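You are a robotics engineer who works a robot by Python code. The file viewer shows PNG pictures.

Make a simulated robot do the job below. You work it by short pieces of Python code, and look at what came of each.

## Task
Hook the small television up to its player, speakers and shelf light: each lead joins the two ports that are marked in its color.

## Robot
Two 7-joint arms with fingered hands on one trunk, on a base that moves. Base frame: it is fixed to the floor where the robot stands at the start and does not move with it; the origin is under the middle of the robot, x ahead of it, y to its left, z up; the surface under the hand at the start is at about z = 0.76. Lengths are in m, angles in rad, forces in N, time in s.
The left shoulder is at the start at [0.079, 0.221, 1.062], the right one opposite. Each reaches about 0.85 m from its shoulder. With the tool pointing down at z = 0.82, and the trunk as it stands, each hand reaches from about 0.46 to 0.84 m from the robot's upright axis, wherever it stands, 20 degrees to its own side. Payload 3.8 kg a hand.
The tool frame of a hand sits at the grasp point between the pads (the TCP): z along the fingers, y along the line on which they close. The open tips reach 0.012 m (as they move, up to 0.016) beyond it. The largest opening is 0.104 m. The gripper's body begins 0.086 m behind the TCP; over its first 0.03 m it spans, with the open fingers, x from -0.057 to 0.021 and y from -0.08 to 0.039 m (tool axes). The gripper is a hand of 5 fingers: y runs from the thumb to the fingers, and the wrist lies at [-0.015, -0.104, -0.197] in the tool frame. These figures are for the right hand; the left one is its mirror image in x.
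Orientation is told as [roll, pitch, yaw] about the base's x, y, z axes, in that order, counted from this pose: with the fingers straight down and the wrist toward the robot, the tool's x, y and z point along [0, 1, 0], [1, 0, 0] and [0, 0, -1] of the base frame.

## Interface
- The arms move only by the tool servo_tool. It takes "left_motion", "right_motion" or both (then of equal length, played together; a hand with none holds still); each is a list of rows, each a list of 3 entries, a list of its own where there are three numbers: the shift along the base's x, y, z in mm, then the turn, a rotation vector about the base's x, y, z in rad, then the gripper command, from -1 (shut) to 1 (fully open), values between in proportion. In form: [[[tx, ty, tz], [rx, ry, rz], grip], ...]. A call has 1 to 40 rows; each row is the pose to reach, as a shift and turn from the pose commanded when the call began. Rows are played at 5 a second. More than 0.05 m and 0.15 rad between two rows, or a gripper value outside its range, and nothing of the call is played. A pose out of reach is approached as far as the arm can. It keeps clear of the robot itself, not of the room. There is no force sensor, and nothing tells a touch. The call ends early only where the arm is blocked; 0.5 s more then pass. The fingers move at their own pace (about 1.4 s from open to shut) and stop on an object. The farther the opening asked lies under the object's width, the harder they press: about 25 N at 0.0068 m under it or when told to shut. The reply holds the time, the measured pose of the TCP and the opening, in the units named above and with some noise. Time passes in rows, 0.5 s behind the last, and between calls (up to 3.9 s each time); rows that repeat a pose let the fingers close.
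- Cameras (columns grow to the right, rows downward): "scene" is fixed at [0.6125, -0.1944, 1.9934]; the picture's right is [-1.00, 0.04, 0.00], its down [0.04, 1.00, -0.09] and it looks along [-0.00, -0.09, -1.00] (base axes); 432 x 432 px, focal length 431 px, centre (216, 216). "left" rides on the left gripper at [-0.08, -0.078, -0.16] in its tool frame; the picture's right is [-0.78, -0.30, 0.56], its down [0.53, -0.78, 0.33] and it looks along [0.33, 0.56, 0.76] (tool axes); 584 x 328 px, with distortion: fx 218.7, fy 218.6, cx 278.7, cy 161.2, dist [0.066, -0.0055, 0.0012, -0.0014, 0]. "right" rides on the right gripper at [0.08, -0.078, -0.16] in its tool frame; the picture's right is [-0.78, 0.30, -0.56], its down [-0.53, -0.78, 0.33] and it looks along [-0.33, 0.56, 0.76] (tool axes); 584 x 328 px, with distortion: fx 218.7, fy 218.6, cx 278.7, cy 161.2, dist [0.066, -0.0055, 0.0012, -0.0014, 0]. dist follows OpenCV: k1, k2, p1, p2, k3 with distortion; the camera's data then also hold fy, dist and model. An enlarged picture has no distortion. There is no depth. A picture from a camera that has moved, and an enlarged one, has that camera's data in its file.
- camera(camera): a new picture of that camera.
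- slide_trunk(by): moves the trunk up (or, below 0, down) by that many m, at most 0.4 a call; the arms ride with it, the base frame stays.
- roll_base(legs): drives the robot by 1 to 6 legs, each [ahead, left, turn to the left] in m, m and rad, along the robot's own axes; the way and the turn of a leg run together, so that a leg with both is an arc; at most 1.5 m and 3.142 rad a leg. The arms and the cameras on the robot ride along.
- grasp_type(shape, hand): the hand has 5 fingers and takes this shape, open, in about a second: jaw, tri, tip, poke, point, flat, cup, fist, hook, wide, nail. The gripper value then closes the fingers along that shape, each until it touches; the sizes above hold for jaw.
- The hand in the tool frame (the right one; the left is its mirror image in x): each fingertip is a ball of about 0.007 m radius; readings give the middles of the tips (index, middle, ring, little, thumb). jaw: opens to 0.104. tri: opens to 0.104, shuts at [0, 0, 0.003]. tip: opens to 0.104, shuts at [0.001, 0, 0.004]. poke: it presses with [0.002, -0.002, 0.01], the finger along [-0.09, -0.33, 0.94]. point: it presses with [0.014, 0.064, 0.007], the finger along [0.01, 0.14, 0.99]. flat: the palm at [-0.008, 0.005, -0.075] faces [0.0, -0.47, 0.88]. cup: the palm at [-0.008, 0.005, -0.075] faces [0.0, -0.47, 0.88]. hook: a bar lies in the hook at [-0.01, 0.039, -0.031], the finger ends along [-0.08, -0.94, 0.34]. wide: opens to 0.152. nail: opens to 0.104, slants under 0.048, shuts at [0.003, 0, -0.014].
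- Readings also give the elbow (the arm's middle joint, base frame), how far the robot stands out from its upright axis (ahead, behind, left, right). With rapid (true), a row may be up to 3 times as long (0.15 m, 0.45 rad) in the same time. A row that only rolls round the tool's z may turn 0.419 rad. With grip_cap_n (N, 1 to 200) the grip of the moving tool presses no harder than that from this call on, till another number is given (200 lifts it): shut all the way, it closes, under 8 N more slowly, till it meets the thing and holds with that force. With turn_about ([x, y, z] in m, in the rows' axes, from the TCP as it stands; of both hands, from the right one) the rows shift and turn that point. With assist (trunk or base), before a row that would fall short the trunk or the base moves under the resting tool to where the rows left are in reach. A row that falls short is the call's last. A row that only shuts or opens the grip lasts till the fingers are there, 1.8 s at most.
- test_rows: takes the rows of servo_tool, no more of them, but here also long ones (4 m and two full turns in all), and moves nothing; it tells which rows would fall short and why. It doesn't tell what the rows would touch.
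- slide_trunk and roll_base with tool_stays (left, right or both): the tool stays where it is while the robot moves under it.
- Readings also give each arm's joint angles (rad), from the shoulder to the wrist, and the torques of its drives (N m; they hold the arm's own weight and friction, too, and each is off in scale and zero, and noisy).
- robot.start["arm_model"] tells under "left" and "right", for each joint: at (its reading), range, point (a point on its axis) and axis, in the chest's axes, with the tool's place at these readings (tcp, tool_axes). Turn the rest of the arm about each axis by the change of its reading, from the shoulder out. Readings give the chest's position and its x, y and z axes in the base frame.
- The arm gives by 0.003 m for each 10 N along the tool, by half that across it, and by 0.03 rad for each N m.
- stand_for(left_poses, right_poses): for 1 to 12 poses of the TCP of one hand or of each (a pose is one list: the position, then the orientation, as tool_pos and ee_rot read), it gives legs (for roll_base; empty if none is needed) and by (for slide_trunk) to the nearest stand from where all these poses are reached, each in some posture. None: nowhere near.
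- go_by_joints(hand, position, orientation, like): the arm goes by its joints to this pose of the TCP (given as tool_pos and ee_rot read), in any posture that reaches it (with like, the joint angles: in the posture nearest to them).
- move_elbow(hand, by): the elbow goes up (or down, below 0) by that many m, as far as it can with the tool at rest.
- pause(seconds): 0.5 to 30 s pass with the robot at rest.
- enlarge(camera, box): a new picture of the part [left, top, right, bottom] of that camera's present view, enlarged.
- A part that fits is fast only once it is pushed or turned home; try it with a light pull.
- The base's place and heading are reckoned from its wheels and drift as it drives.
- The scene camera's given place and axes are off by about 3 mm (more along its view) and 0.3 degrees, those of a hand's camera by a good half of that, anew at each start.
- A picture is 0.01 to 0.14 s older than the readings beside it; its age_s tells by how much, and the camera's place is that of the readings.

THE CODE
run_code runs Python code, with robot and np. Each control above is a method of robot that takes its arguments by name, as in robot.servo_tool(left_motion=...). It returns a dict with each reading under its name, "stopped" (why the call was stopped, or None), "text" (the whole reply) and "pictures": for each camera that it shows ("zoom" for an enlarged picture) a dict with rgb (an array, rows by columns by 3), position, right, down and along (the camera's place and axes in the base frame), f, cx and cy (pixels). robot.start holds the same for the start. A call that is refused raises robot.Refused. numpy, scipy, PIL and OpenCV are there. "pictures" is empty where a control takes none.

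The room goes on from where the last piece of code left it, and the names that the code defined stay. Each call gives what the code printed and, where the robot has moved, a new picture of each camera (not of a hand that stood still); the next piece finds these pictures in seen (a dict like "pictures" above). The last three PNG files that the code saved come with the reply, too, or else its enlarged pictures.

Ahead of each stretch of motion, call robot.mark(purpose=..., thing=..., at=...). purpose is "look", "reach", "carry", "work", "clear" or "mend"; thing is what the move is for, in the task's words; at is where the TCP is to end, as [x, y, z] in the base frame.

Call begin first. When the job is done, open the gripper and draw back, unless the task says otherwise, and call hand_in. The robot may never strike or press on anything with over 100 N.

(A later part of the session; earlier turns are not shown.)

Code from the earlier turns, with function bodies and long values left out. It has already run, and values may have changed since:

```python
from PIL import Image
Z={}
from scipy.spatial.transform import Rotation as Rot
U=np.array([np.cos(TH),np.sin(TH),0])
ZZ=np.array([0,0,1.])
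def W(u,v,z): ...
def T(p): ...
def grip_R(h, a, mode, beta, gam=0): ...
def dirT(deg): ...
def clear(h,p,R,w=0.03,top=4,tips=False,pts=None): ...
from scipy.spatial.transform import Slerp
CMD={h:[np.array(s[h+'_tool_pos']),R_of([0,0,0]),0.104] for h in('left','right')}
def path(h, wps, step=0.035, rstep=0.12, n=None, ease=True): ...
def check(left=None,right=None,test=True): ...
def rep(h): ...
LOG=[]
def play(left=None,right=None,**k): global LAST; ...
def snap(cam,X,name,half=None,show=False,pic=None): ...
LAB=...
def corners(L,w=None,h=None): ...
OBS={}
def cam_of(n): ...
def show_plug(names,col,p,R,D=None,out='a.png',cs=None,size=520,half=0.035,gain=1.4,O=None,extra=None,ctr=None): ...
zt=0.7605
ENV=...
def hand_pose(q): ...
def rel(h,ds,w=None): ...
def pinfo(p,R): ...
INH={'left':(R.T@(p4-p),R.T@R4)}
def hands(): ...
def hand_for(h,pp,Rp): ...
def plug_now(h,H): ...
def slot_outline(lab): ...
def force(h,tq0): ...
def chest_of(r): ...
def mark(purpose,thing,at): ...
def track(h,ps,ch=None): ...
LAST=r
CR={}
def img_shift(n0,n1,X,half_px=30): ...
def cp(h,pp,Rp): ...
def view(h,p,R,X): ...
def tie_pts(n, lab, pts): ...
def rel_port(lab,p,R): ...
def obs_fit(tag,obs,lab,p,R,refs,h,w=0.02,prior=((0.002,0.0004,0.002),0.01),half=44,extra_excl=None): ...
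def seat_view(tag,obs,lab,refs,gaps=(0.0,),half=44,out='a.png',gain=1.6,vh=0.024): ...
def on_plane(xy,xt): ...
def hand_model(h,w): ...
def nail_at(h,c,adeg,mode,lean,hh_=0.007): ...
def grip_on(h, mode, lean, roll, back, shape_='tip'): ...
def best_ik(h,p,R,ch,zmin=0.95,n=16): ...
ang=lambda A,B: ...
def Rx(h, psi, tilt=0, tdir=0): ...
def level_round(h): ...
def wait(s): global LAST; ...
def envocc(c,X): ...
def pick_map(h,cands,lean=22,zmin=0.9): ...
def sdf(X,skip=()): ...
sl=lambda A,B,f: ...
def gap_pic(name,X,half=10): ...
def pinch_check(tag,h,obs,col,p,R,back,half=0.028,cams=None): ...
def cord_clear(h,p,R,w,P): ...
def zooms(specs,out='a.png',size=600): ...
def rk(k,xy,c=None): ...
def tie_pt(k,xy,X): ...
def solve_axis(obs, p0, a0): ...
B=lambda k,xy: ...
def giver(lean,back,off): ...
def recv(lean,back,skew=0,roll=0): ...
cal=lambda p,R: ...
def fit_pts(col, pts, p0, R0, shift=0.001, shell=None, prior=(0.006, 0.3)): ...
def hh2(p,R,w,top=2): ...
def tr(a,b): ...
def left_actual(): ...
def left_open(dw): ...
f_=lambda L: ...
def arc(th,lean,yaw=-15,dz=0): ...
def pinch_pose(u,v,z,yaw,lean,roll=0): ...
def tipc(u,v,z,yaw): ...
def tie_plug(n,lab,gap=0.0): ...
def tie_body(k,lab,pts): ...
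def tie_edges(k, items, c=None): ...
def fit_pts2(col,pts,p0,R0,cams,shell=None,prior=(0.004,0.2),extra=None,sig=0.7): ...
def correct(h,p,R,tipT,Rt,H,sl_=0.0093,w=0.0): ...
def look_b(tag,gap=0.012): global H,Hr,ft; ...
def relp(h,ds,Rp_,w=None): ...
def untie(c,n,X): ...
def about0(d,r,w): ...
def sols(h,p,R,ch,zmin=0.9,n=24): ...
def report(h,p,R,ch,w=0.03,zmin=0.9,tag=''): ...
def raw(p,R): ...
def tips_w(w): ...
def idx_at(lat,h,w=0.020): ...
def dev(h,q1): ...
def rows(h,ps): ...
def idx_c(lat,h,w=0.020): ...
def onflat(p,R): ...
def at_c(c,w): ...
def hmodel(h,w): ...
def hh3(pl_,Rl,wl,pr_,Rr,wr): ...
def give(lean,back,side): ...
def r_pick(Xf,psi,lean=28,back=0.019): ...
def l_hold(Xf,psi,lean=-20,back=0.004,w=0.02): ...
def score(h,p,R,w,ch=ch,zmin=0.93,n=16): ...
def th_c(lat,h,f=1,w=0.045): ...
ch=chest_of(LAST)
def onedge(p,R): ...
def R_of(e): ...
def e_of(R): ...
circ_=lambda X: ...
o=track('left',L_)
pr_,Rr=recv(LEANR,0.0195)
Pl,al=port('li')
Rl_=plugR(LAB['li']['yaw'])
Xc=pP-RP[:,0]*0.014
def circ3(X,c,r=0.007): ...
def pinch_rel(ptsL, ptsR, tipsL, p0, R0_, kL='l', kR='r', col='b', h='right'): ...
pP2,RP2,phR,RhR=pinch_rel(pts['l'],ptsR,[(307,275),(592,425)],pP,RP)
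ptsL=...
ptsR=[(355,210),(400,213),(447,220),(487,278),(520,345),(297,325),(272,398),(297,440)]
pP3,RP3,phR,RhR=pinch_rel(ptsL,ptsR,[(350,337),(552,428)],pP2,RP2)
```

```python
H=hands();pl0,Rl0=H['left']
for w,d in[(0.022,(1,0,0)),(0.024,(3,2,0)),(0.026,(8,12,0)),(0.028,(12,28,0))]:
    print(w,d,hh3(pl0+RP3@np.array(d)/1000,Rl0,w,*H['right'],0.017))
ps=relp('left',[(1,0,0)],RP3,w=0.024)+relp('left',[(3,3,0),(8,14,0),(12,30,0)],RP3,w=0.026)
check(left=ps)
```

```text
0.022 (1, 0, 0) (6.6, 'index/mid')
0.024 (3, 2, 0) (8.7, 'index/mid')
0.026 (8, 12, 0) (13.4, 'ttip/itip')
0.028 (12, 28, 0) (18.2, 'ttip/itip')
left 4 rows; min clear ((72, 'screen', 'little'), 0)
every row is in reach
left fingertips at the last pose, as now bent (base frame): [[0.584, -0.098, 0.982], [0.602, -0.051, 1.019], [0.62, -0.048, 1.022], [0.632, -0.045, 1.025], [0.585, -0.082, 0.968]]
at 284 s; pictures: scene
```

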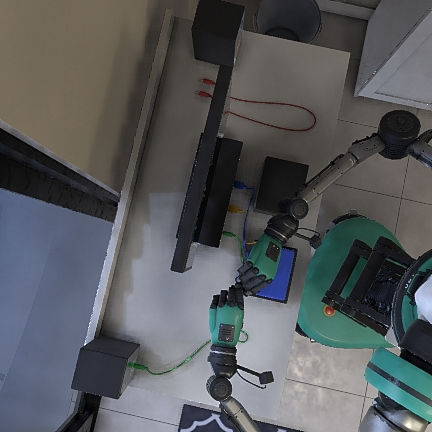

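```python
ps=relp('left',[(0,0,0)],RP3,w=0.024)+relp('left',[(1,1,0),(3,4,0),(8,15,0),(12,30,0)],RP3,w=0.026)
mark('clear','blue lead plug, handed over',ps[-1][0])
play(left=ps)
print(LAST['right_fingertips'][0],LAST['right_fingertips'][4],LAST['right_width'])
snap('left',Xc,'o8_l',half=36);snap('right',Xc,'o8_r',half=36);snap('scene',Xc,'o8_s',half=20)
zooms({'l':('o8_l',Xc,0.03,1.6),'r':('o8_r',Xc,0.03,1.6),'s':('o8_s',Xc,0.03,1.6)},size=650)
```

```text
left T [0.5909 0.0549 0.9746] err mm [ 1.3 -1.1 -1.8] rot [-0.001  0.    -0.001] w 0.0278 q [ 0.51  1.55 -0.29  1.89  2.88 -0.87 -1.4 ] elb [0.31 0.44 1.05]
[0.0015, 0.0129, 0.0034] [0.0008, -0.015, 0.0022] 0.0155
at 287 s; pictures: scene, left, a.png
```

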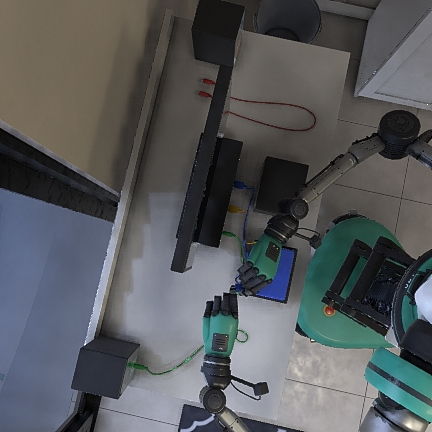

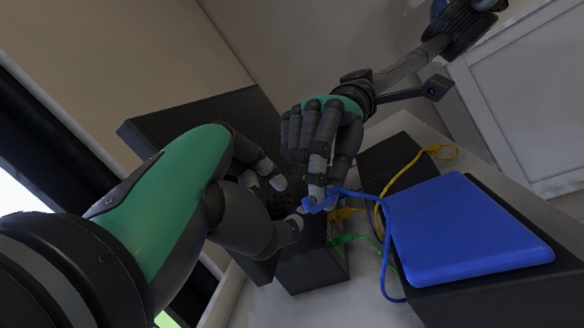

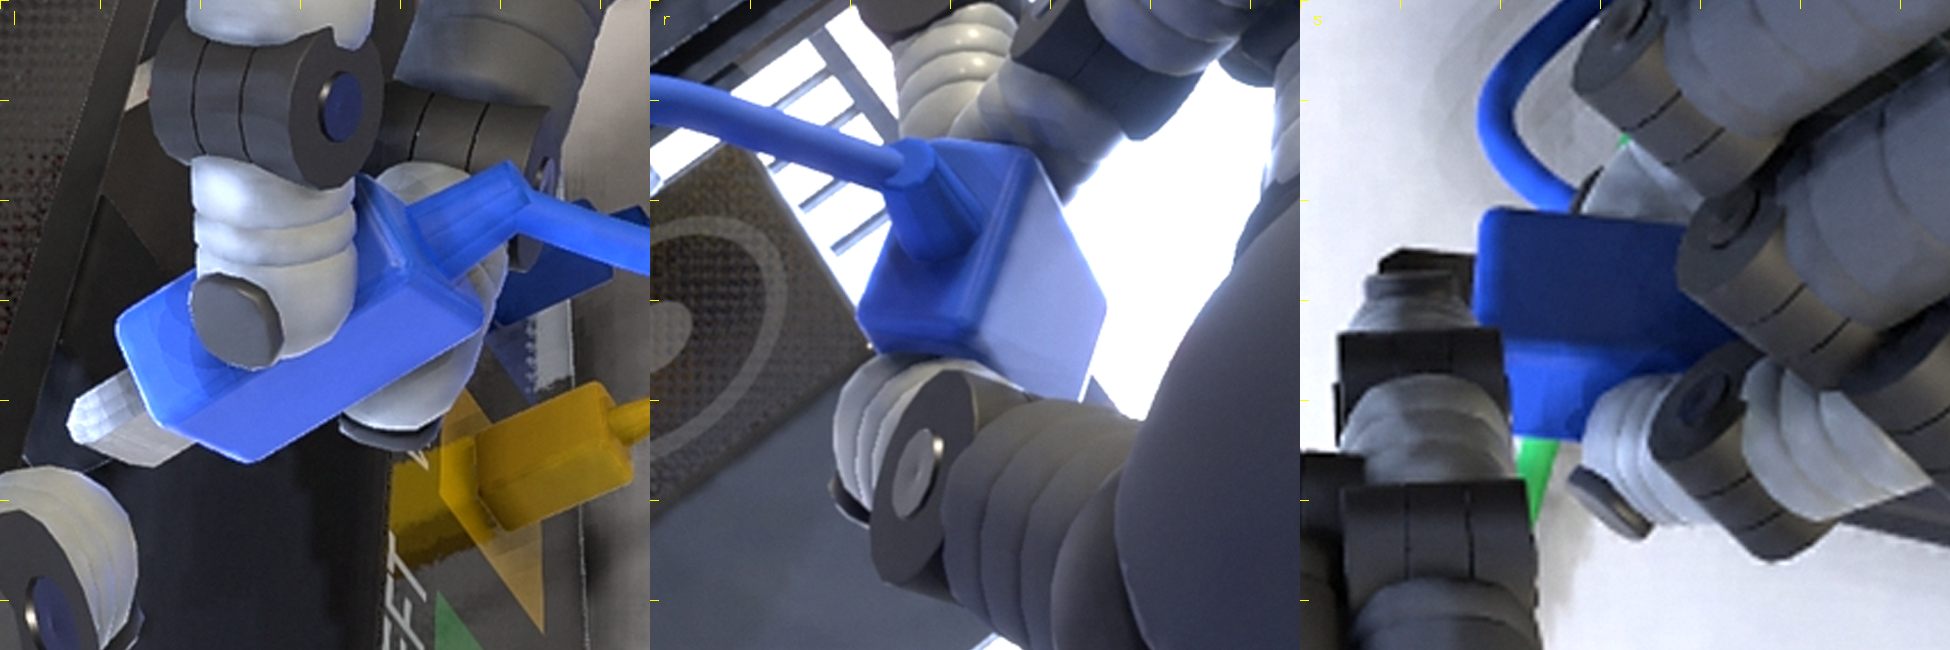

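```python
pts={'l':[(116,323),(150,299),(185,277),(362,174),(400,203),(470,290),(483,318),(420,358),(330,414),(250,463),(205,446),(162,428),(138,376)],
 'r':[(295,140),(340,144),(382,151),(420,228),(456,303),(443,350),(430,398),(232,245),(209,314),(228,350)],
 's':[(185,208),(260,214),(360,222),(176,260),(173,315),(225,437),(270,440)]}
sh={'l':[(67,420),(72,440),(110,457),(150,467),(185,448),(100,385)],'s':[(100,248),(160,253),(80,262)]}
pP4,RP4=fit_pts('b',pts,pP3,RP3,shift=[0.001,0.0003,0.0015],shell=sh)
print(pinfo(pP4,RP4));cs=fit_pts.cs
phR,RhR=hand_pose(Z['o8_r']);phR=phR+untie(cs['o8_r'],'o8_r',pP4)
INH['right']=(RhR.T@(pP4-phR),RhR.T@RP4)
ft_=LAST['right_fingertips']
print('index',np.round(1000*RP4.T@(phR+RhR@ft_[0]-pP4),1),'thumb',np.round(1000*RP4.T@(phR+RhR@ft_[4]-pP4),1),'rot vs plan',np.round(np.degrees(Rot.from_matrix(RP4.T@RhR@Rr.T).as_rotvec()),1))
show_plug(['o8_l','o8_r','o8_s'],'b',pP4,RP4,out='b.png',size=600,gain=1.6,half=0.03,cs=cs)
p,R=hand_for('right',Pl,Rl_);print(f_(clear('right',p,R,0.018,4)));report('right',p,R,ch,0.018,tag='seat')
```

```text
res [ 0.4 -0.   0.1  0.2 -1.3 -0.9  0.4 -1.4  0.2  1.5  0.1  0.6 -2.9 -0.4 -0.1  1.4 -0.5 -0.8 -0.2  0.8  1.  -0.6  0.4  1.4 -0.9 -0.7 -0.1 -0.8  0.1 -0.4  1.2
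  0.5 -1.2 -0.4  0.7  0.   0.1  0.1  0.1] shifts [-0.85  0.78 -0.07 -0.12  0.33 -0.2 ] sd [0.53 0.36 0.3 ] [0.4 0.2 0.4]
front [0.5867 0.0345 0.9517] yaw 7.3 pitch -1.8 roll 49.1
index [-19.9  13.6  -0.8] thumb [-19.5 -14.3   0.1] rot vs plan [ 1.1 -4.6  1.2]
8:light/ttip 15:lens/little 38:table/index 121:player/thumb
seat 0.19 [ 1.87  0.47 -1.95  2.33  0.52 -0.69  0.28] [ 0.28 -0.44  1.07] 8:light/ttip 15:lens/little 38:table/index
at 287 s; pictures: b.png
```

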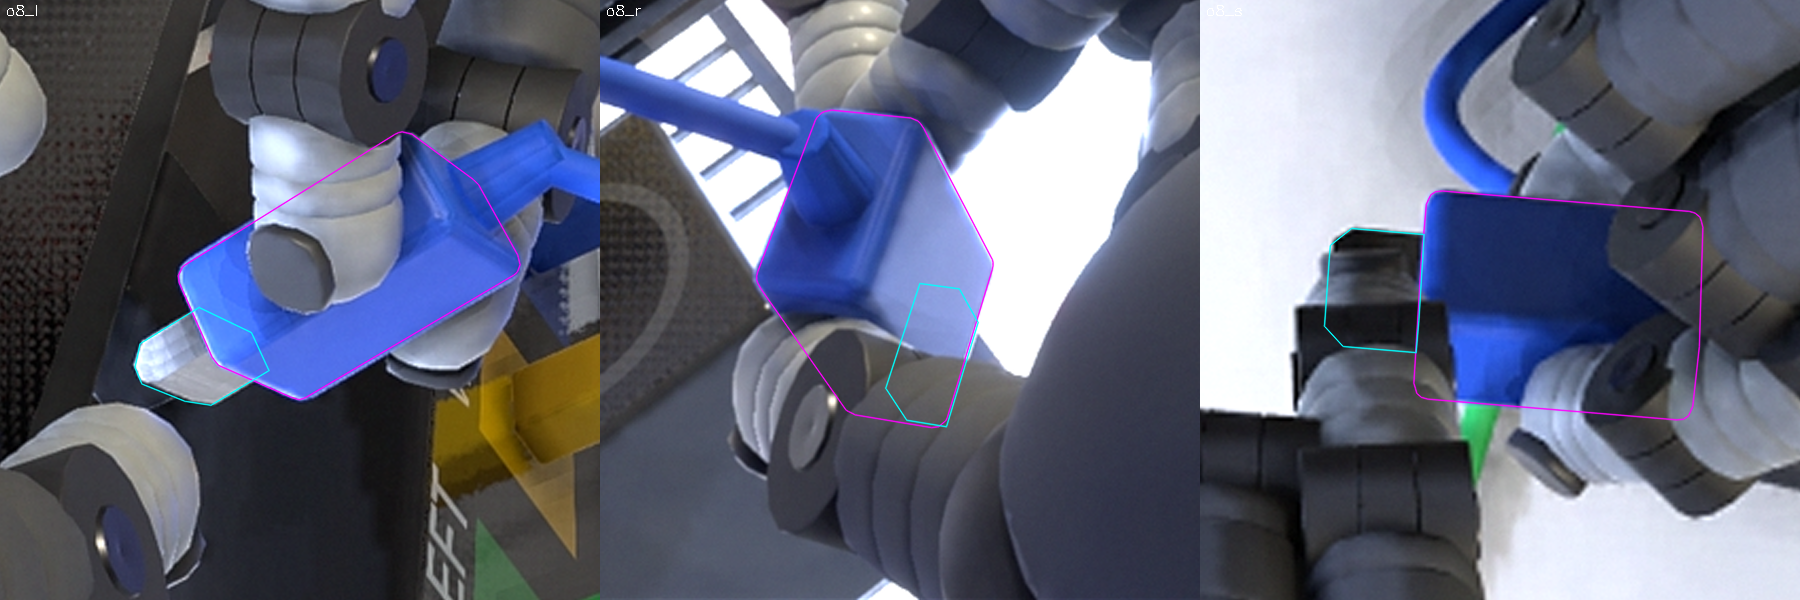

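```python
ch=chest_of(LAST)
print(T(Pl),LAB['li']['yaw'],ENV['light'] if 'light' in ENV else list(ENV)[:20],ENV.get('lens'))
for back in(0.0,0.012,0.02,0.03):
    p,R=hand_for('right',Pl-al*back,Rl_);report('right',p,R,ch,0.018,tag='back %.3f'%back)
for lean in(-10,-15,-20,-25):
  for yw_ in(0,-20,20):
    R=grip_R('left',dirT(yw_),'L',lean);p=W(0.553+0.0075,-0.0186,0.816)-R@[0,0,0.004]
    report('left',p,R,ch,0.012,tag='left lean %d yaw %d'%(lean,yw_))
```

```text
[ 0.4347 -0.0186  0.7987] -0.582739886395264 (0.433, 0.553, -0.094, 0.056, 0, 0.836) (0.441, 0.545, -0.086, 0.048, 0, 0.858)
back 0.000 0.18 [ 1.87  0.47 -1.95  2.33  0.52 -0.69  0.28] [ 0.28 -0.44  1.07] 8:light/ttip 15:lens/little 38:table/index
back 0.012 0.15 [ 1.9   0.46 -1.98  2.37  0.47 -0.7   0.35] [ 0.28 -0.44  1.08] 20:light/ttip 27:lens/little 38:table/index
back 0.020 0.12 [ 1.92  0.45 -2.    2.39  0.45 -0.71  0.4 ] [ 0.28 -0.44  1.08] 28:light/ttip 35:lens/little 38:table/index
back 0.030 0.09 [ 1.95  0.44 -2.03  2.42  0.41 -0.73  0.46] [ 0.29 -0.43  1.09] 38:light/ttip 38:table/index 44:lens/little
left lean -10 yaw 0 0.43 [ 2.15  1.02 -2.13  1.8   2.29 -0.85 -0.79] [0.42 0.34 1.11] -1:light/itip 7:lens/itip 38:tvbase/little
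left lean -10 yaw -20 0.46 [ 2.06  0.9  -2.05  1.63  2.4  -1.1  -1.14] [0.44 0.31 1.1 ] -8:light/index -2:lens/index 11:screen/wrist
left lean -10 yaw 20 0.54 [ 1.76  1.19 -1.65  1.97  1.78 -0.84 -0.19] [0.4  0.37 1.05] -7:light/thumb -2:lens/thumb 47:tvbase/ring
left lean -15 yaw 0 0.47 [ 2.1   0.99 -2.09  1.73  2.37 -0.93 -0.82] [0.43 0.33 1.1 ] -1:light/itip 7:lens/itip 33:tvbase/little
left lean -15 yaw -20 0.42 [ 2.02  0.86 -2.01  1.55  2.44 -1.18 -1.13] [0.45 0.3  1.09] -7:light/index -4:screen/wrist 1:lens/index
left lean -15 yaw 20 0.6 [ 1.72  1.17 -1.62  1.91  1.9  -0.87 -0.25] [0.4  0.37 1.05] -6:light/thumb 2:lens/thumb 44:tvbase/ring
left lean -20 yaw 0 0.43 [ 2.05  0.96 -2.06  1.65  2.43 -1.01 -0.83] [0.44 0.32 1.09] -1:light/itip 7:lens/itip 29:screen/wrist
left lean -20 yaw -20 0.62 [ 1.71  0.85 -1.6   1.46  2.24 -1.39 -1.  ] [0.45 0.29 1.04] -16:screen/wrist -6:light/index 2:lens/index
left lean -20 yaw 20 0.67 [ 1.68  1.16 -1.59  1.85  2.01 -0.91 -0.31] [0.4  0.37 1.04] -4:light/thumb 4:lens/thumb 41:tvbase/ring
left lean -25 yaw 0 0.62 [ 1.67  0.97 -1.58  1.56  2.24 -1.21 -0.71] [0.44 0.32 1.04] -1:light/itip 7:lens/itip 21:screen/wrist
left lean -25 yaw -20 0.54 [ 1.7   0.8  -1.6   1.36  2.28 -1.46 -0.98] [0.46 0.28 1.04] -24:screen/wrist -5:light/itip 3:lens/itip
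left lean -25 yaw 20 0.43 [ 2.11  1.07 -2.14  1.78  2.39 -0.8  -0.52] [0.42 0.35 1.09] -4:light/ttip 4:lens/ttip 36:screen/palm
at 287 s; pictures: none, as the robot has not moved
```

```python
for dz in(0,0.05,0.1):
    c2=(ch[0]+ZZ*dz,ch[1]);p,R=hand_for('right',Pl-al*0.022,Rl_);report('right',p,R,c2,0.018,tag='dz %.2f'%dz)
pc,Rc=plug_now('right',{'right':CMD['right'][:2]})
Rend=Rl_;Sx=Slerp([0,1],Rot.from_matrix([pc*0+0 if False else Rc,Rend]))
wr=[cp('right',W(0.545,-0.06,0.94),Sx(0.4).as_matrix()),cp('right',W(0.47,-0.115,0.915),Sx(0.8).as_matrix()),cp('right',W(0.41,-0.095,0.87),Rend),cp('right',W(0.408,-0.035,0.815),Rend),cp('right',Pl-al*0.02,Rend)]
R2=path('right',wr,step=0.025,rstep=0.1)
check(right=R2);o=track('right',R2);print([(round(float(x[0]),2)) for x in o])
```

```text
dz 0.00 0.12 [ 1.93  0.45 -2.01  2.4   0.44 -0.72  0.41] [ 0.28 -0.43  1.08] 30:light/ttip 37:lens/little 38:table/index
dz 0.05 0.19 [ 1.75  0.45 -2.05  2.32  0.27 -0.72  0.38] [ 0.28 -0.43  1.08] 30:light/ttip 37:lens/little 38:table/index
dz 0.10 0.29 [ 1.54  0.47 -2.04  2.22  0.15 -0.7   0.3 ] [ 0.27 -0.44  1.08] 30:light/ttip 37:lens/little 38:table/index
right 19 rows; min clear ((28, 'light', 'ttip'), 18)
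right hand would fall short: row 12, 13, 14, 15 (row 12: joint 4 at its end (1 is at the shoulder); short by 0.004 m and 0.0 rad; another posture of the arm reaches the last pose; with assist the robot looks for a place from which the rows are in reach)
right fingertips at the last pose, as now bent (base frame): [[0.383, -0.101, 0.799], [0.351, -0.11, 0.854], [0.359, -0.115, 0.87], [0.365, -0.117, 0.88], [0.376, -0.128, 0.8]]
right track: unreachable [11, 12, 13, 14] min margin 0.01 max jump 0.59 min clear (28, 'light', 'ttip') end elbow [ 0.24 -0.45  0.95] q [ 1.36  0.57 -1.59  2.39  0.57 -0.94 -0.15]
Traceback (most recent call last):
  File "code303", line 7, in <module>
    check(right=R2);o=track('right',R2);print([(round(float(x[0]),2)) for x in o])
                                                            ~^^^
TypeError: 'NoneType' object is not subscriptable
at 287 s; pictures: scene
```

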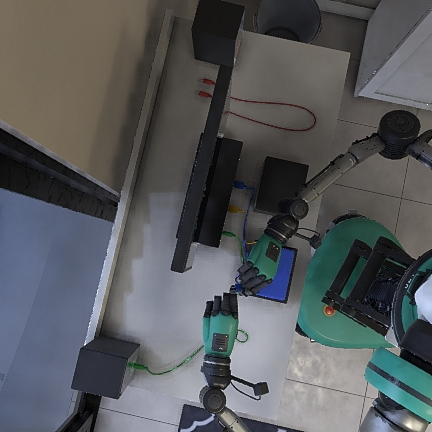

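```python
for dz in(0.10,0.14):
    c2=(ch[0]+ZZ*dz,ch[1])
    wr=[cp('right',W(0.545,-0.06,0.94),Sx(0.4).as_matrix()),cp('right',W(0.475,-0.11,0.905),Sx(0.8).as_matrix()),cp('right',W(0.417,-0.095,0.855),Rend),cp('right',W(0.411,-0.04,0.812),Rend),cp('right',Pl-al*0.02,Rend)]
    R2=path('right',wr,step=0.025,rstep=0.1)
    o=track('right',R2,c2);print([x and round(float(x[0]),2) for x in o])
    Rb=grip_R('left',dirT(0),'L',-12);pb=W(0.553+0.0075+0.012,-0.0186,0.816)-Rb@[0,0,0.004]
    S_=Slerp([0,1],Rot.from_matrix([CMD['left'][1],Rb]))
    L_=path('left',[(W(0.595,0.04,0.94),S_(0.5).as_matrix(),0.02),(W(0.585,0.0,0.88),Rb,0.014),(pb,Rb,0.012)],n=len(R2))
    o=track('left',L_,c2);print([x and round(float(x[0]),2) for x in o]);check(L_,R2,test=False)
print([np.round(T(hand[0]+hand[1]@INH['right'][0]+hand[1]@INH['right'][1][:,0]*0.0093),3).tolist() for hand in R2[8:]])
```

```text
right track: unreachable [] min margin 0.11 max jump 0.25 min clear (25, 'lens', 'itip') end elbow [ 0.18 -0.44  0.97] q [ 0.99  0.58 -1.56  2.21  0.35 -0.81 -0.35]
[0.47, 0.59, 0.71, 0.69, 0.62, 0.55, 0.46, 0.37, 0.29, 0.22, 0.15, 0.11, 0.11, 0.14, 0.18, 0.21, 0.25, 0.3]
left track: unreachable [] min margin 0.12 max jump 0.15 min clear (11, 'light', 'itip') end elbow [0.43 0.33 1.11] q [ 1.55  0.98 -1.66  1.61  2.05 -0.91 -0.84]
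[0.12, 0.18, 0.24, 0.29, 0.35, 0.41, 0.47, 0.53, 0.59, 0.64, 0.69, 0.73, 0.77, 0.79, 0.8, 0.8, 0.81, 0.81]
left 18 rows; min clear ((11, 'light', 'itip'), 17)
right 18 rows; min clear ((25, 'lens', 'itip'), 10)
hands apart 26
right track: unreachable [] min margin 0.19 max jump 0.34 min clear (25, 'lens', 'itip') end elbow [ 0.15 -0.42  0.98] q [ 0.8   0.57 -1.47  2.12  0.32 -0.75 -0.49]
[0.5, 0.6, 0.71, 0.76, 0.69, 0.61, 0.52, 0.43, 0.35, 0.28, 0.22, 0.19, 0.2, 0.23, 0.27, 0.31, 0.35, 0.4]
left track: unreachable [] min margin 0.22 max jump 0.26 min clear (11, 'light', 'itip') end elbow [0.42 0.32 1.11] q [ 1.31  0.93 -1.44  1.54  1.93 -0.94 -0.87]
[0.22, 0.28, 0.34, 0.4, 0.46, 0.52, 0.58, 0.64, 0.7, 0.76, 0.81, 0.86, 0.9, 0.92, 0.92, 0.93, 0.93, 0.93]
left 18 rows; min clear ((11, 'light', 'itip'), 17)
right 18 rows; min clear ((25, 'lens', 'itip'), 10)
hands apart 26
[[0.492, -0.107, 0.91], [0.473, -0.112, 0.897], [0.45, -0.109, 0.882], [0.433, -0.103, 0.866], [0.426, -0.093, 0.852], [0.423, -0.078, 0.839], [0.422, -0.062, 0.827], [0.421, -0.047, 0.816], [0.421, -0.033, 0.807], [0.424, -0.018, 0.799]]
at 287 s; pictures: none, as the robot has not moved
```

```python
mark('carry','blue lead plug to the shelf light',hand_for('right',Pl-al*0.02,Rl_)[0])
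r=robot.slide_trunk(by=0.14,tool_stays='both');LAST=r;LOG.append({a:b for a,b in r.items() if a!='pictures'});print(r['stopped'],r['clock'],r['chest position'],r['chest axes'])
rep('left');rep('right');ch=chest_of(LAST)
```

```text
None 290.0 [0.0351, -0.0273, 1.2177] [[0.8474, -0.5255, -0.0761], [0.527, 0.8499, -0.0001], [0.0647, -0.04, 0.9971]]
left T [0.5891 0.0539 0.9744] err mm [-0.5 -2.1 -2. ] rot [-0.004  0.001  0.001] w 0.0278 q [ 0.43  1.11 -0.48  1.57  2.54 -0.97 -1.52] elb [0.29 0.4  1.09]
right T [0.5673 0.029  0.9531] err mm [-0.7 -1.4  0.7] rot [-0.004 -0.001  0.   ] w 0.0155 q [ 0.86  0.2  -1.11  1.25  2.47 -0.65 -2.08] elb [ 0.21 -0.34  1.02]
at 290 s; pictures: scene
```

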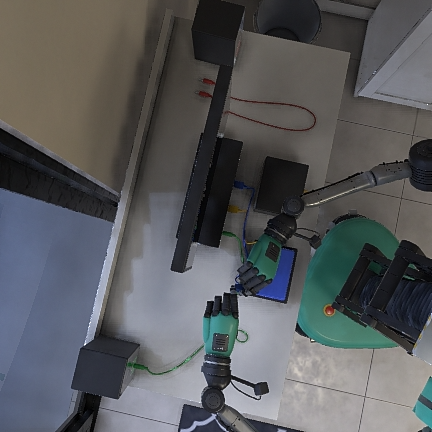

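```python
wr=[cp('right',W(0.545,-0.06,0.94),Sx(0.4).as_matrix()),cp('right',W(0.47,-0.115,0.91),Sx(0.8).as_matrix()),cp('right',W(0.408,-0.10,0.86),Rend),cp('right',W(0.404,-0.045,0.815),Rend),cp('right',Pl-al*0.021,Rend)]
R2=path('right',wr,step=0.022,rstep=0.09)
Rb=grip_R('left',dirT(0),'L',-12);pb=W(0.553+0.0075+0.012,-0.0186,0.818)-Rb@[0,0,0.004]
S_=Slerp([0,1],Rot.from_matrix([CMD['left'][1],Rb]))
L_=path('left',[(W(0.605,0.06,0.96),S_(0.3).as_matrix(),0.02),(W(0.59,0.01,0.89),Rb,0.014),(pb,Rb,0.012)],n=len(R2))
o=track('right',R2,ch);print([x and round(float(x[0]),2) for x in o])
o=track('left',L_,ch);print([x and round(float(x[0]),2) for x in o]);check(L_,R2)
```

```text
right track: unreachable [] min margin 0.3 max jump 0.18 min clear (29, 'light', 'ttip') end elbow [ 0.14 -0.42  1.02] q [ 0.84  0.55 -1.58  1.98  0.42 -0.62 -0.43]
[0.46, 0.52, 0.58, 0.66, 0.74, 0.83, 0.79, 0.7, 0.62, 0.53, 0.46, 0.39, 0.33, 0.3, 0.31, 0.34, 0.37, 0.4, 0.44, 0.48, 0.53]
left track: unreachable [] min margin 0.34 max jump 0.07 min clear (11, 'light', 'itip') end elbow [0.39 0.29 1.1 ] q [ 1.06  0.77 -1.27  1.28  1.87 -1.07 -0.95]
[0.34, 0.39, 0.43, 0.48, 0.53, 0.58, 0.63, 0.68, 0.72, 0.77, 0.82, 0.85, 0.83, 0.82, 0.8, 0.82, 0.85, 0.87, 0.89, 0.92, 0.94]
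left 21 rows; min clear ((11, 'light', 'itip'), 20)
right 21 rows; min clear ((29, 'light', 'ttip'), 20)
hands apart 29
every row is in reach
left fingertips at the last pose, as now bent (base frame): [[0.546, -0.179, 0.817], [0.571, -0.161, 0.866], [0.588, -0.162, 0.87], [0.6, -0.164, 0.874], [0.555, -0.14, 0.819]]
right fingertips at the last pose, as now bent (base frame): [[0.381, -0.1, 0.8], [0.35, -0.11, 0.854], [0.357, -0.114, 0.87], [0.364, -0.117, 0.88], [0.374, -0.127, 0.8]]
at 290 s; pictures: scene
```

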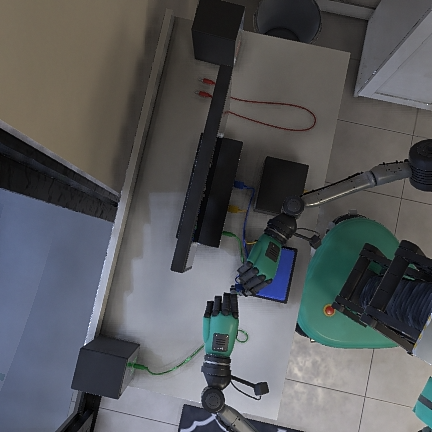

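```python
mark('carry','blue lead plug to the shelf light',R2[-1][0])
play(L_,R2)
Xc=Pl-al*0.018
snap('right',Xc,'p1_r',half=50);snap('scene',Xc,'p1_s',half=22)
H=hands();pp,Rp_=plug_now('right',H);rel_port('li',pp,Rp_)
show_plug(['p1_r','p1_s'],'b',pp,Rp_,out='b.png',size=800,gain=1.6,half=0.045,extra=[(corners(LAB['li']),(255,255,0),True),(slot_outline('li'),(255,0,0),True)],ctr=Xc)
```

```text
left T [ 0.5734 -0.0205  0.8193] err mm [ 0.1 -1.9 -2.6] rot [-0.003  0.     0.002] w 0.0115 q [ 0.93  0.71 -1.05  1.26  1.72 -1.15 -0.93] elb [0.38 0.29 1.07]
right T [ 0.3931 -0.0167  0.8018] err mm [-0.1  0.8  0.5] rot [0.    0.001 0.005] w 0.0154 q [ 0.89  0.55 -1.64  1.98  0.4  -0.6  -0.37] elb [ 0.16 -0.42  1.04]
tip-port mm [-12.83   1.69   1.74] front [-22.13   1.63   1.74] rot deg [ 0.  -0.   0.4]
at 295 s; pictures: scene, right, left, b.png
```

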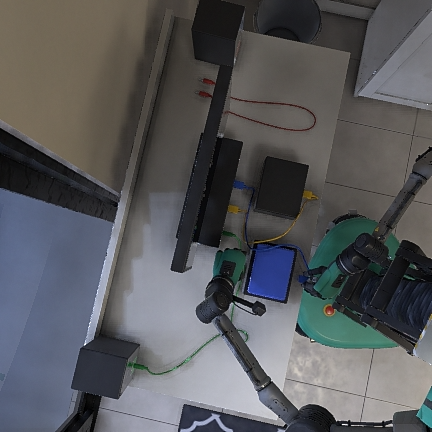

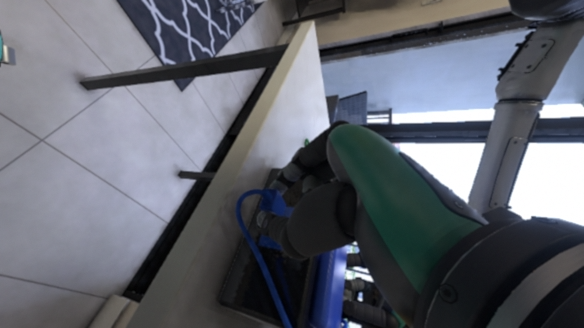

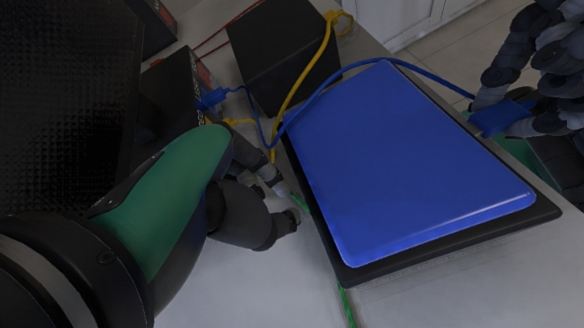

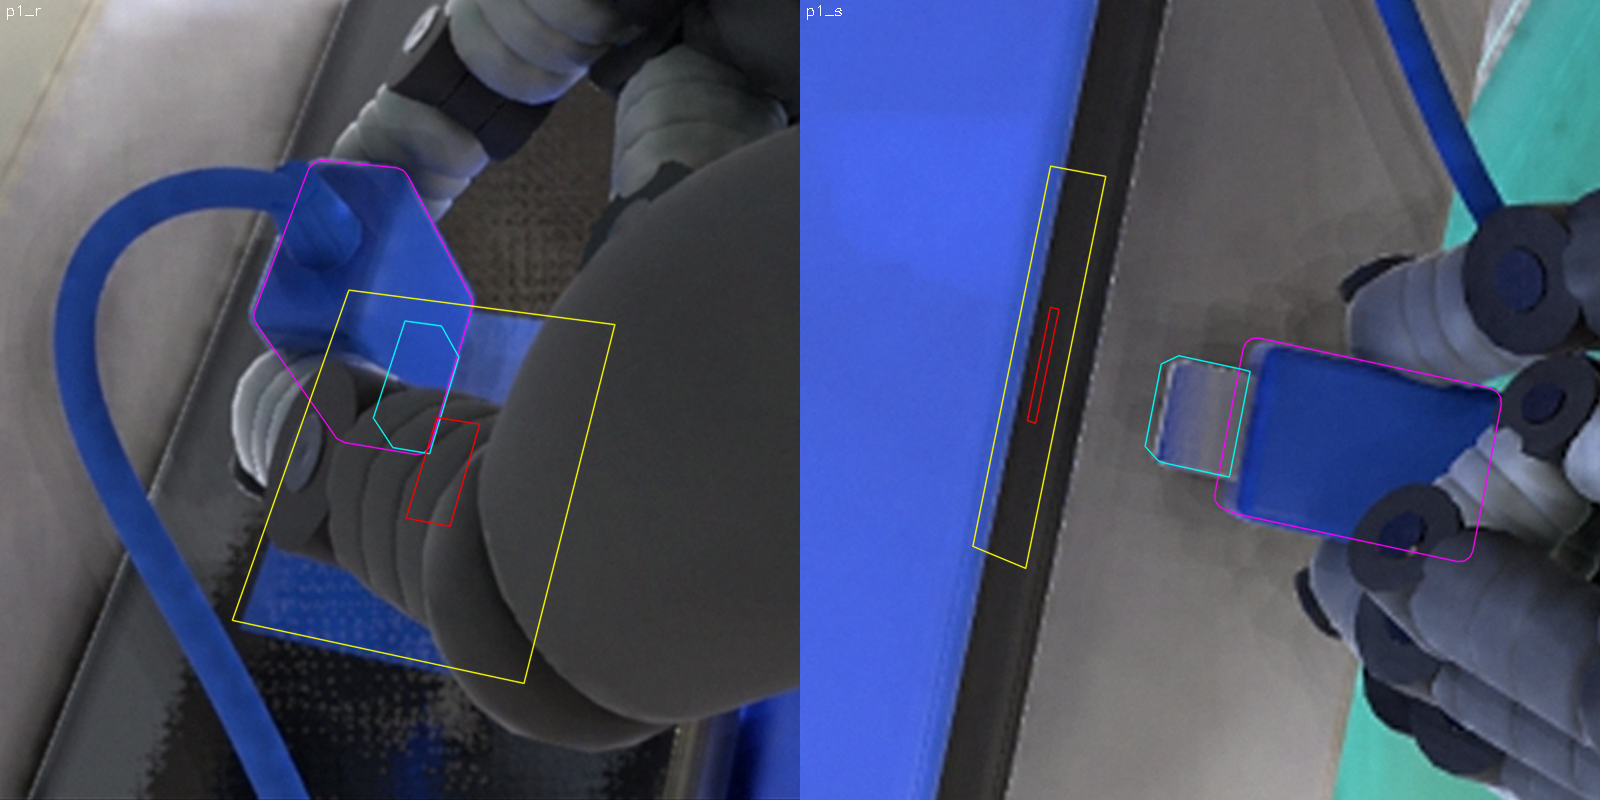

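```python
ks=[k for k in OBS if k[1]=='li'];print(ks)
snap('left',Xc,'p1_l',half=22)
n0=ks[-1][0]
show_plug([n0],'b',pp,Rp_,out='b.png',size=700,gain=1.8,half=0.03,extra=[(corners(LAB['li']),(255,255,0),True),(slot_outline('li'),(255,0,0),True)],ctr=Pl)
Xr=Pl-al*0.006
zooms({'r':('p1_r',Xr,0.04,2.2),'s':('p1_s',Xr,0.04,1.8),'l':('p1_l',Xc,0.04,2.2)},size=650)
```

```text
[('c1_r_li', 'li')]
at 295 s; pictures: b.png, a.png
```

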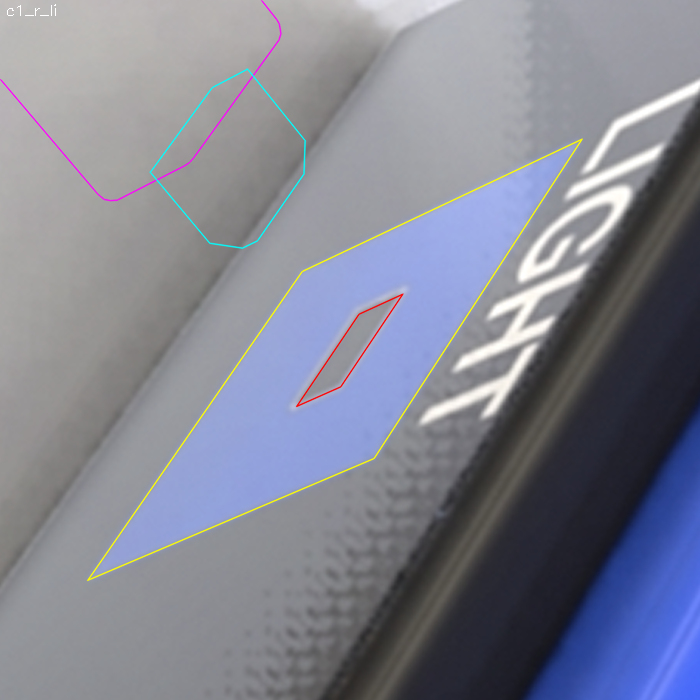

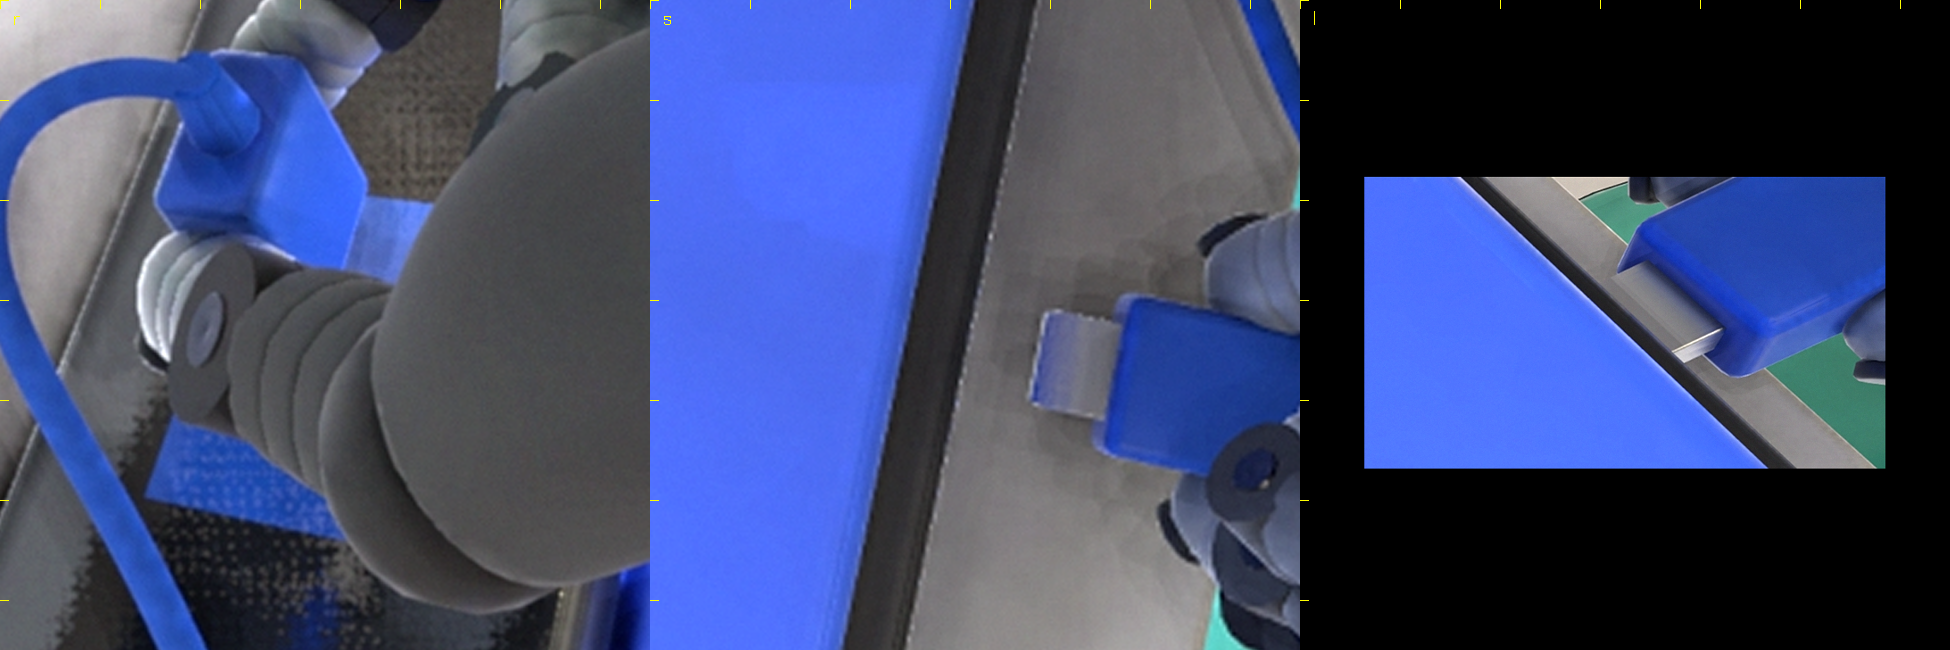

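```python
def ray(c,uv):
    d=c['along']+c['right']*(uv[0]-c['cx'])/c['f']+c['down']*(uv[1]-c['cy'])/c['f'];return d/np.linalg.norm(d)
def onz(c,uv,z):d=ray(c,uv);return c['position']+d*(z-c['position'][2])/d[2]
cS=cam_of('p1_s')
E=[onz(cS,CR['s'][1](*x),0.8345) for x in[(343,235),(258,645),(386,5)]];print('edge',[np.round(T(e),4) for e in E])
tp=[onz(cS,CR['s'][1](*x),0.8025) for x in[(393,315),(380,400)]];print('tip',[np.round(T(e),4) for e in tp])
fr=[onz(cS,CR['s'][1](*x),0.8055) for x in[(480,297),(455,450)]];print('front top',[np.round(T(e),4) for e in fr])
cR=tie_edges('r',[('li',3,(375,196)),('li',3,(425,202)),('li',1,(150,498)),('li',1,(335,538)),('li',2,(170,425)),('li',2,(149,490))])
d=untie(cR,'p1_r',Pl);print('untie',np.round(1000*Rl_.T@d,2),'ray',np.round(Rl_.T@(Pl-cR['position'])/np.linalg.norm(Pl-cR['position']),2))
Hs=hand_pose(Z['p1_r']);pp,Rp_=plug_now('right',{'right':Hs});rel_port('li',pp,Rp_);rel_port('li',pp-d,Rp_)
ptsR=[(215,51),(255,53),(295,58),(332,120),(367,183),(358,225),(347,265),(176,135),(155,196),(168,222)]
p5,R5=fit_pts2('b',{'r':ptsR},pp,Rp_,{'r':cam_of('p1_r')},prior=(0.0007,0.05));print(np.round(1000*Rp_.T@(p5-pp),2),np.round(np.degrees(Rot.from_matrix(Rp_.T@R5).as_rotvec()),1))
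```

```text
edge [array([ 0.4349, -0.0299,  0.8345]), array([0.4356, 0.0197, 0.8345]), array([ 0.4351, -0.0578,  0.8345])]
tip [array([ 0.4214, -0.0215,  0.8025]), array([ 0.421 , -0.011 ,  0.8025])]
front top [array([ 0.4119, -0.0258,  0.8055]), array([ 0.4114, -0.007 ,  0.8055])]
r tie px [3.69 3.06] [ 0.4  0.6  0.5  0.5  0.3 -0.4]
untie [ 0.92 -0.38  1.06] ray [ 0.86  0.35 -0.36]
tip-port mm [-12.83   1.69   1.74] front [-22.13   1.63   1.74] rot deg [ 0.  -0.   0.4]
tip-port mm [-13.75   2.07   0.68] front [-23.05   2.01   0.68] rot deg [ 0.  -0.   0.4]
res [ 0.3 -0.   0.2  0.2 -0.4  0.2  0.6  0.4 -0.3  0.5] sd [0.6  0.34 0.27] [1.3 0.7 1. ]
[-0.05 -0.04  0.54] [-0.9 -2.4 -0.4]
at 295 s; pictures: none, as the robot has not moved
```

```python
snap('left',Xc-al*0.012,'p1_l2',half=36)
zooms({'l':('p1_l2',Xc-al*0.012,0.035,2.2)},size=800)
```

```text
at 295 s; pictures: a.png
```

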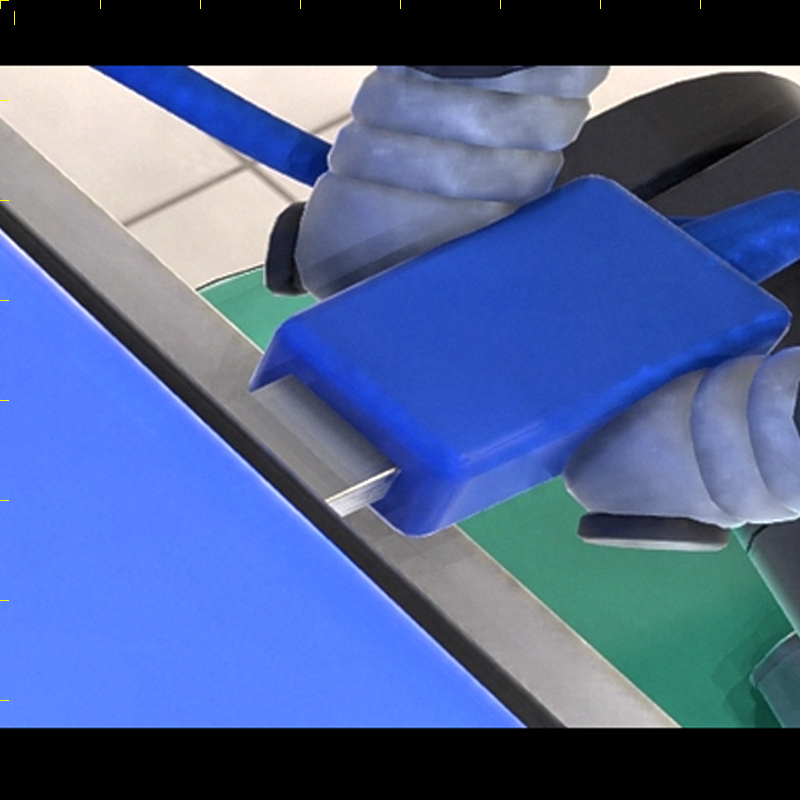

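```python
pts={'l':[(282,322),(250,385),(340,292),(520,212),(590,175),(640,203),(700,245),(788,312),(775,345),(555,477),(480,512),(415,536),(378,512)],'r':ptsR,
 's':[(480,295),(520,300),(560,308),(466,315),(443,430),(460,455),(510,466),(550,472)]}
sh={'s':[(395,312),(430,315),(382,402),(420,412),(386,355)],'l':[(342,516),(360,506)]}
p5,R5=fit_pts('b',pts,pp,Rp_,shift=[0.002,0.0001,0.002],shell=sh,prior=(0.001,0.1))
rel_port('li',p5-d,R5)
show_plug(['p1_l2','p1_r','p1_s'],'b',p5,R5,out='b.png',size=600,gain=2,half=0.03,cs=fit_pts.cs)
```

```text
res [ 0.9 -0.2  0.7 -2.1  1.7 -0.5  0.6 -0.4 -0.7  0.7  1.5 -0.2 -0.3  0.3  0.1  0.2 -0.3 -0.8  0.5  1.   0.7 -0.2  0.  -1.2  0.9  1.1 -1.4 -0.6  1.   1.  -0.4
  2.4 -0.4  1.9 -0.8 -0.4  0.4 -0.7] shifts [ 0.45 -0.36 -0.    0.    0.32  0.47] sd [0.49 0.22 0.26] [0.7 0.4 0.2]
tip-port mm [-14.28   2.04   1.57] front [-23.57   1.92   1.3 ] rot deg [ 0.  -1.7  0.7]
at 295 s; pictures: b.png
```

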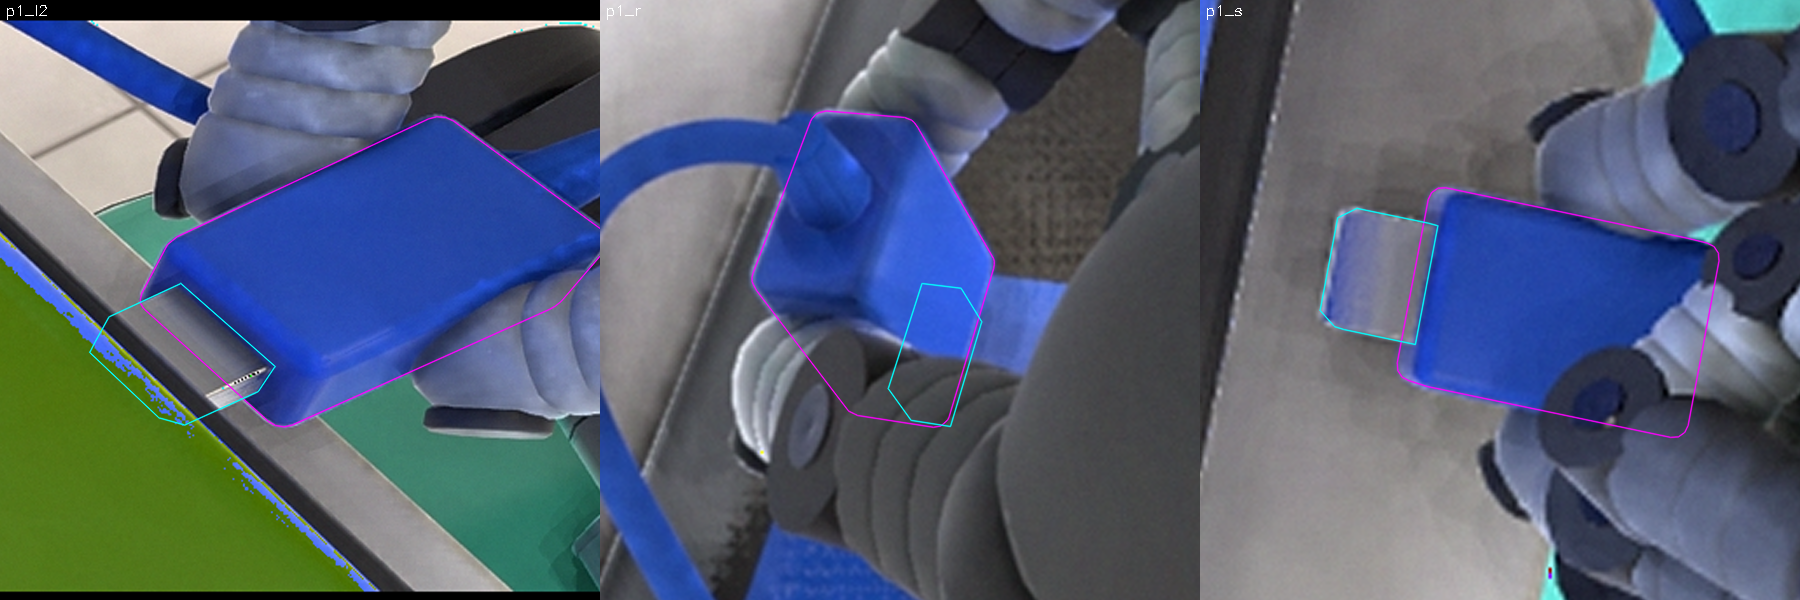

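```python
INH['right']=(Hs[1].T@(p5-Hs[0]),Hs[1].T@R5)
Xb=W(0.56,-0.0186,0.82)
snap('left',Xb,'p1_lb',half=70);snap('scene',W(0.495,-0.02,0.836),'p1_sb',half=40)
cL=cam_of('p1_lb');cS=cam_of('p1_sb')
ims=[]
for n in('p1_lb','p1_sb'):
    ex=[(np.array([W(0.555,-0.09,z),W(0.556,0.05,z)]),(255,255,0),False) for z in(0.835,zt)]
    show_plug([n],'b',p5,R5,out='b.png',size=800,gain=2.0,half=0.06 if n=='p1_lb' else 0.1,extra=ex,ctr=Xb if n=='p1_lb' else W(0.495,-0.02,0.836));ims.append(np.array(Image.open('b.png')))
Image.fromarray(np.concatenate(ims,1)).save('b.png')
ft_=LAST['left_fingertips'];print([np.round(T(H['left'][0]+H['left'][1]@ft_[i]),4) for i in(0,4)])
```

```text
[array([ 0.5718, -0.0341,  0.8176]), array([ 0.5731, -0.0079,  0.8172])]
at 295 s; pictures: b.png
```

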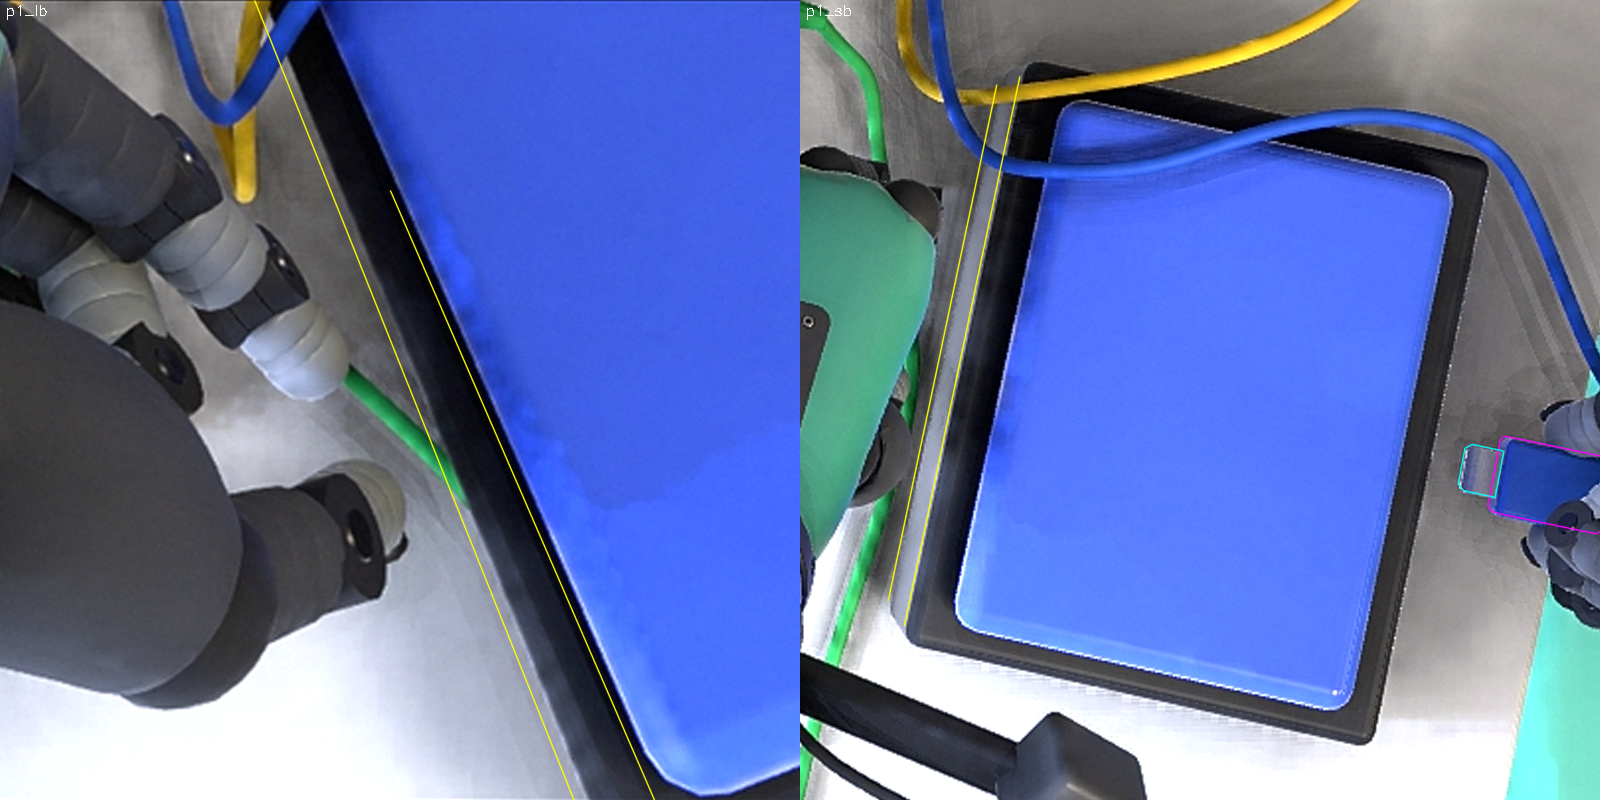

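```python
Hc={'right':(Hs[0]-d,Hs[1])}
q=correct('right',p5-d,R5,Pl-al*0.0015,Rl_,Hc)
R2=path('right',[q],n=4)
L_=path('left',[(CMD['left'][0]-U*0.0125,CMD['left'][1],0.012)],n=4)
mark('work','blue lead plug into the shelf light',hand_for('right',Pl,Rl_)[0])
tqL=np.array(LAST['left_joint torques'])
play(L_,R2)
tqR=np.array(LAST['right_joint torques']);print('left force',force('left',tqL))
Xc=Pl-al*0.008
snap('right',Xc,'p2_r',half=50);snap('scene',Xc,'p2_s',half=22)
print('light shift',img_shift('p1_s','p2_s',W(0.437,-0.0186,0.836)) if False else '')
zooms({'r':('p2_r',Xr,0.04,2.2),'s':('p2_s',Xr,0.04,1.8)},size=800)
```

```text
left T [ 0.5609 -0.0216  0.822 ] err mm [ 0.  -3.   0.1] rot [-0.004 -0.002  0.002] w 0.0114 q [ 0.9   0.74 -1.05  1.34  1.7  -1.13 -0.9 ] elb [0.37 0.3  1.07]
right T [ 0.4045 -0.0189  0.8014] err mm [-1.6  0.4  0.8] rot [-0.002  0.006  0.002] w 0.0154 q [ 0.94  0.52 -1.65  1.94  0.49 -0.59 -0.39] elb [ 0.17 -0.42  1.04]
left force (array([-0.9, -0.5,  0.1]), array([-0.3 , -0.63, -0.04,  0.05,  0.31, -0.33,  0.03]))
light shift
at 296 s; pictures: scene, right, left, a.png
```

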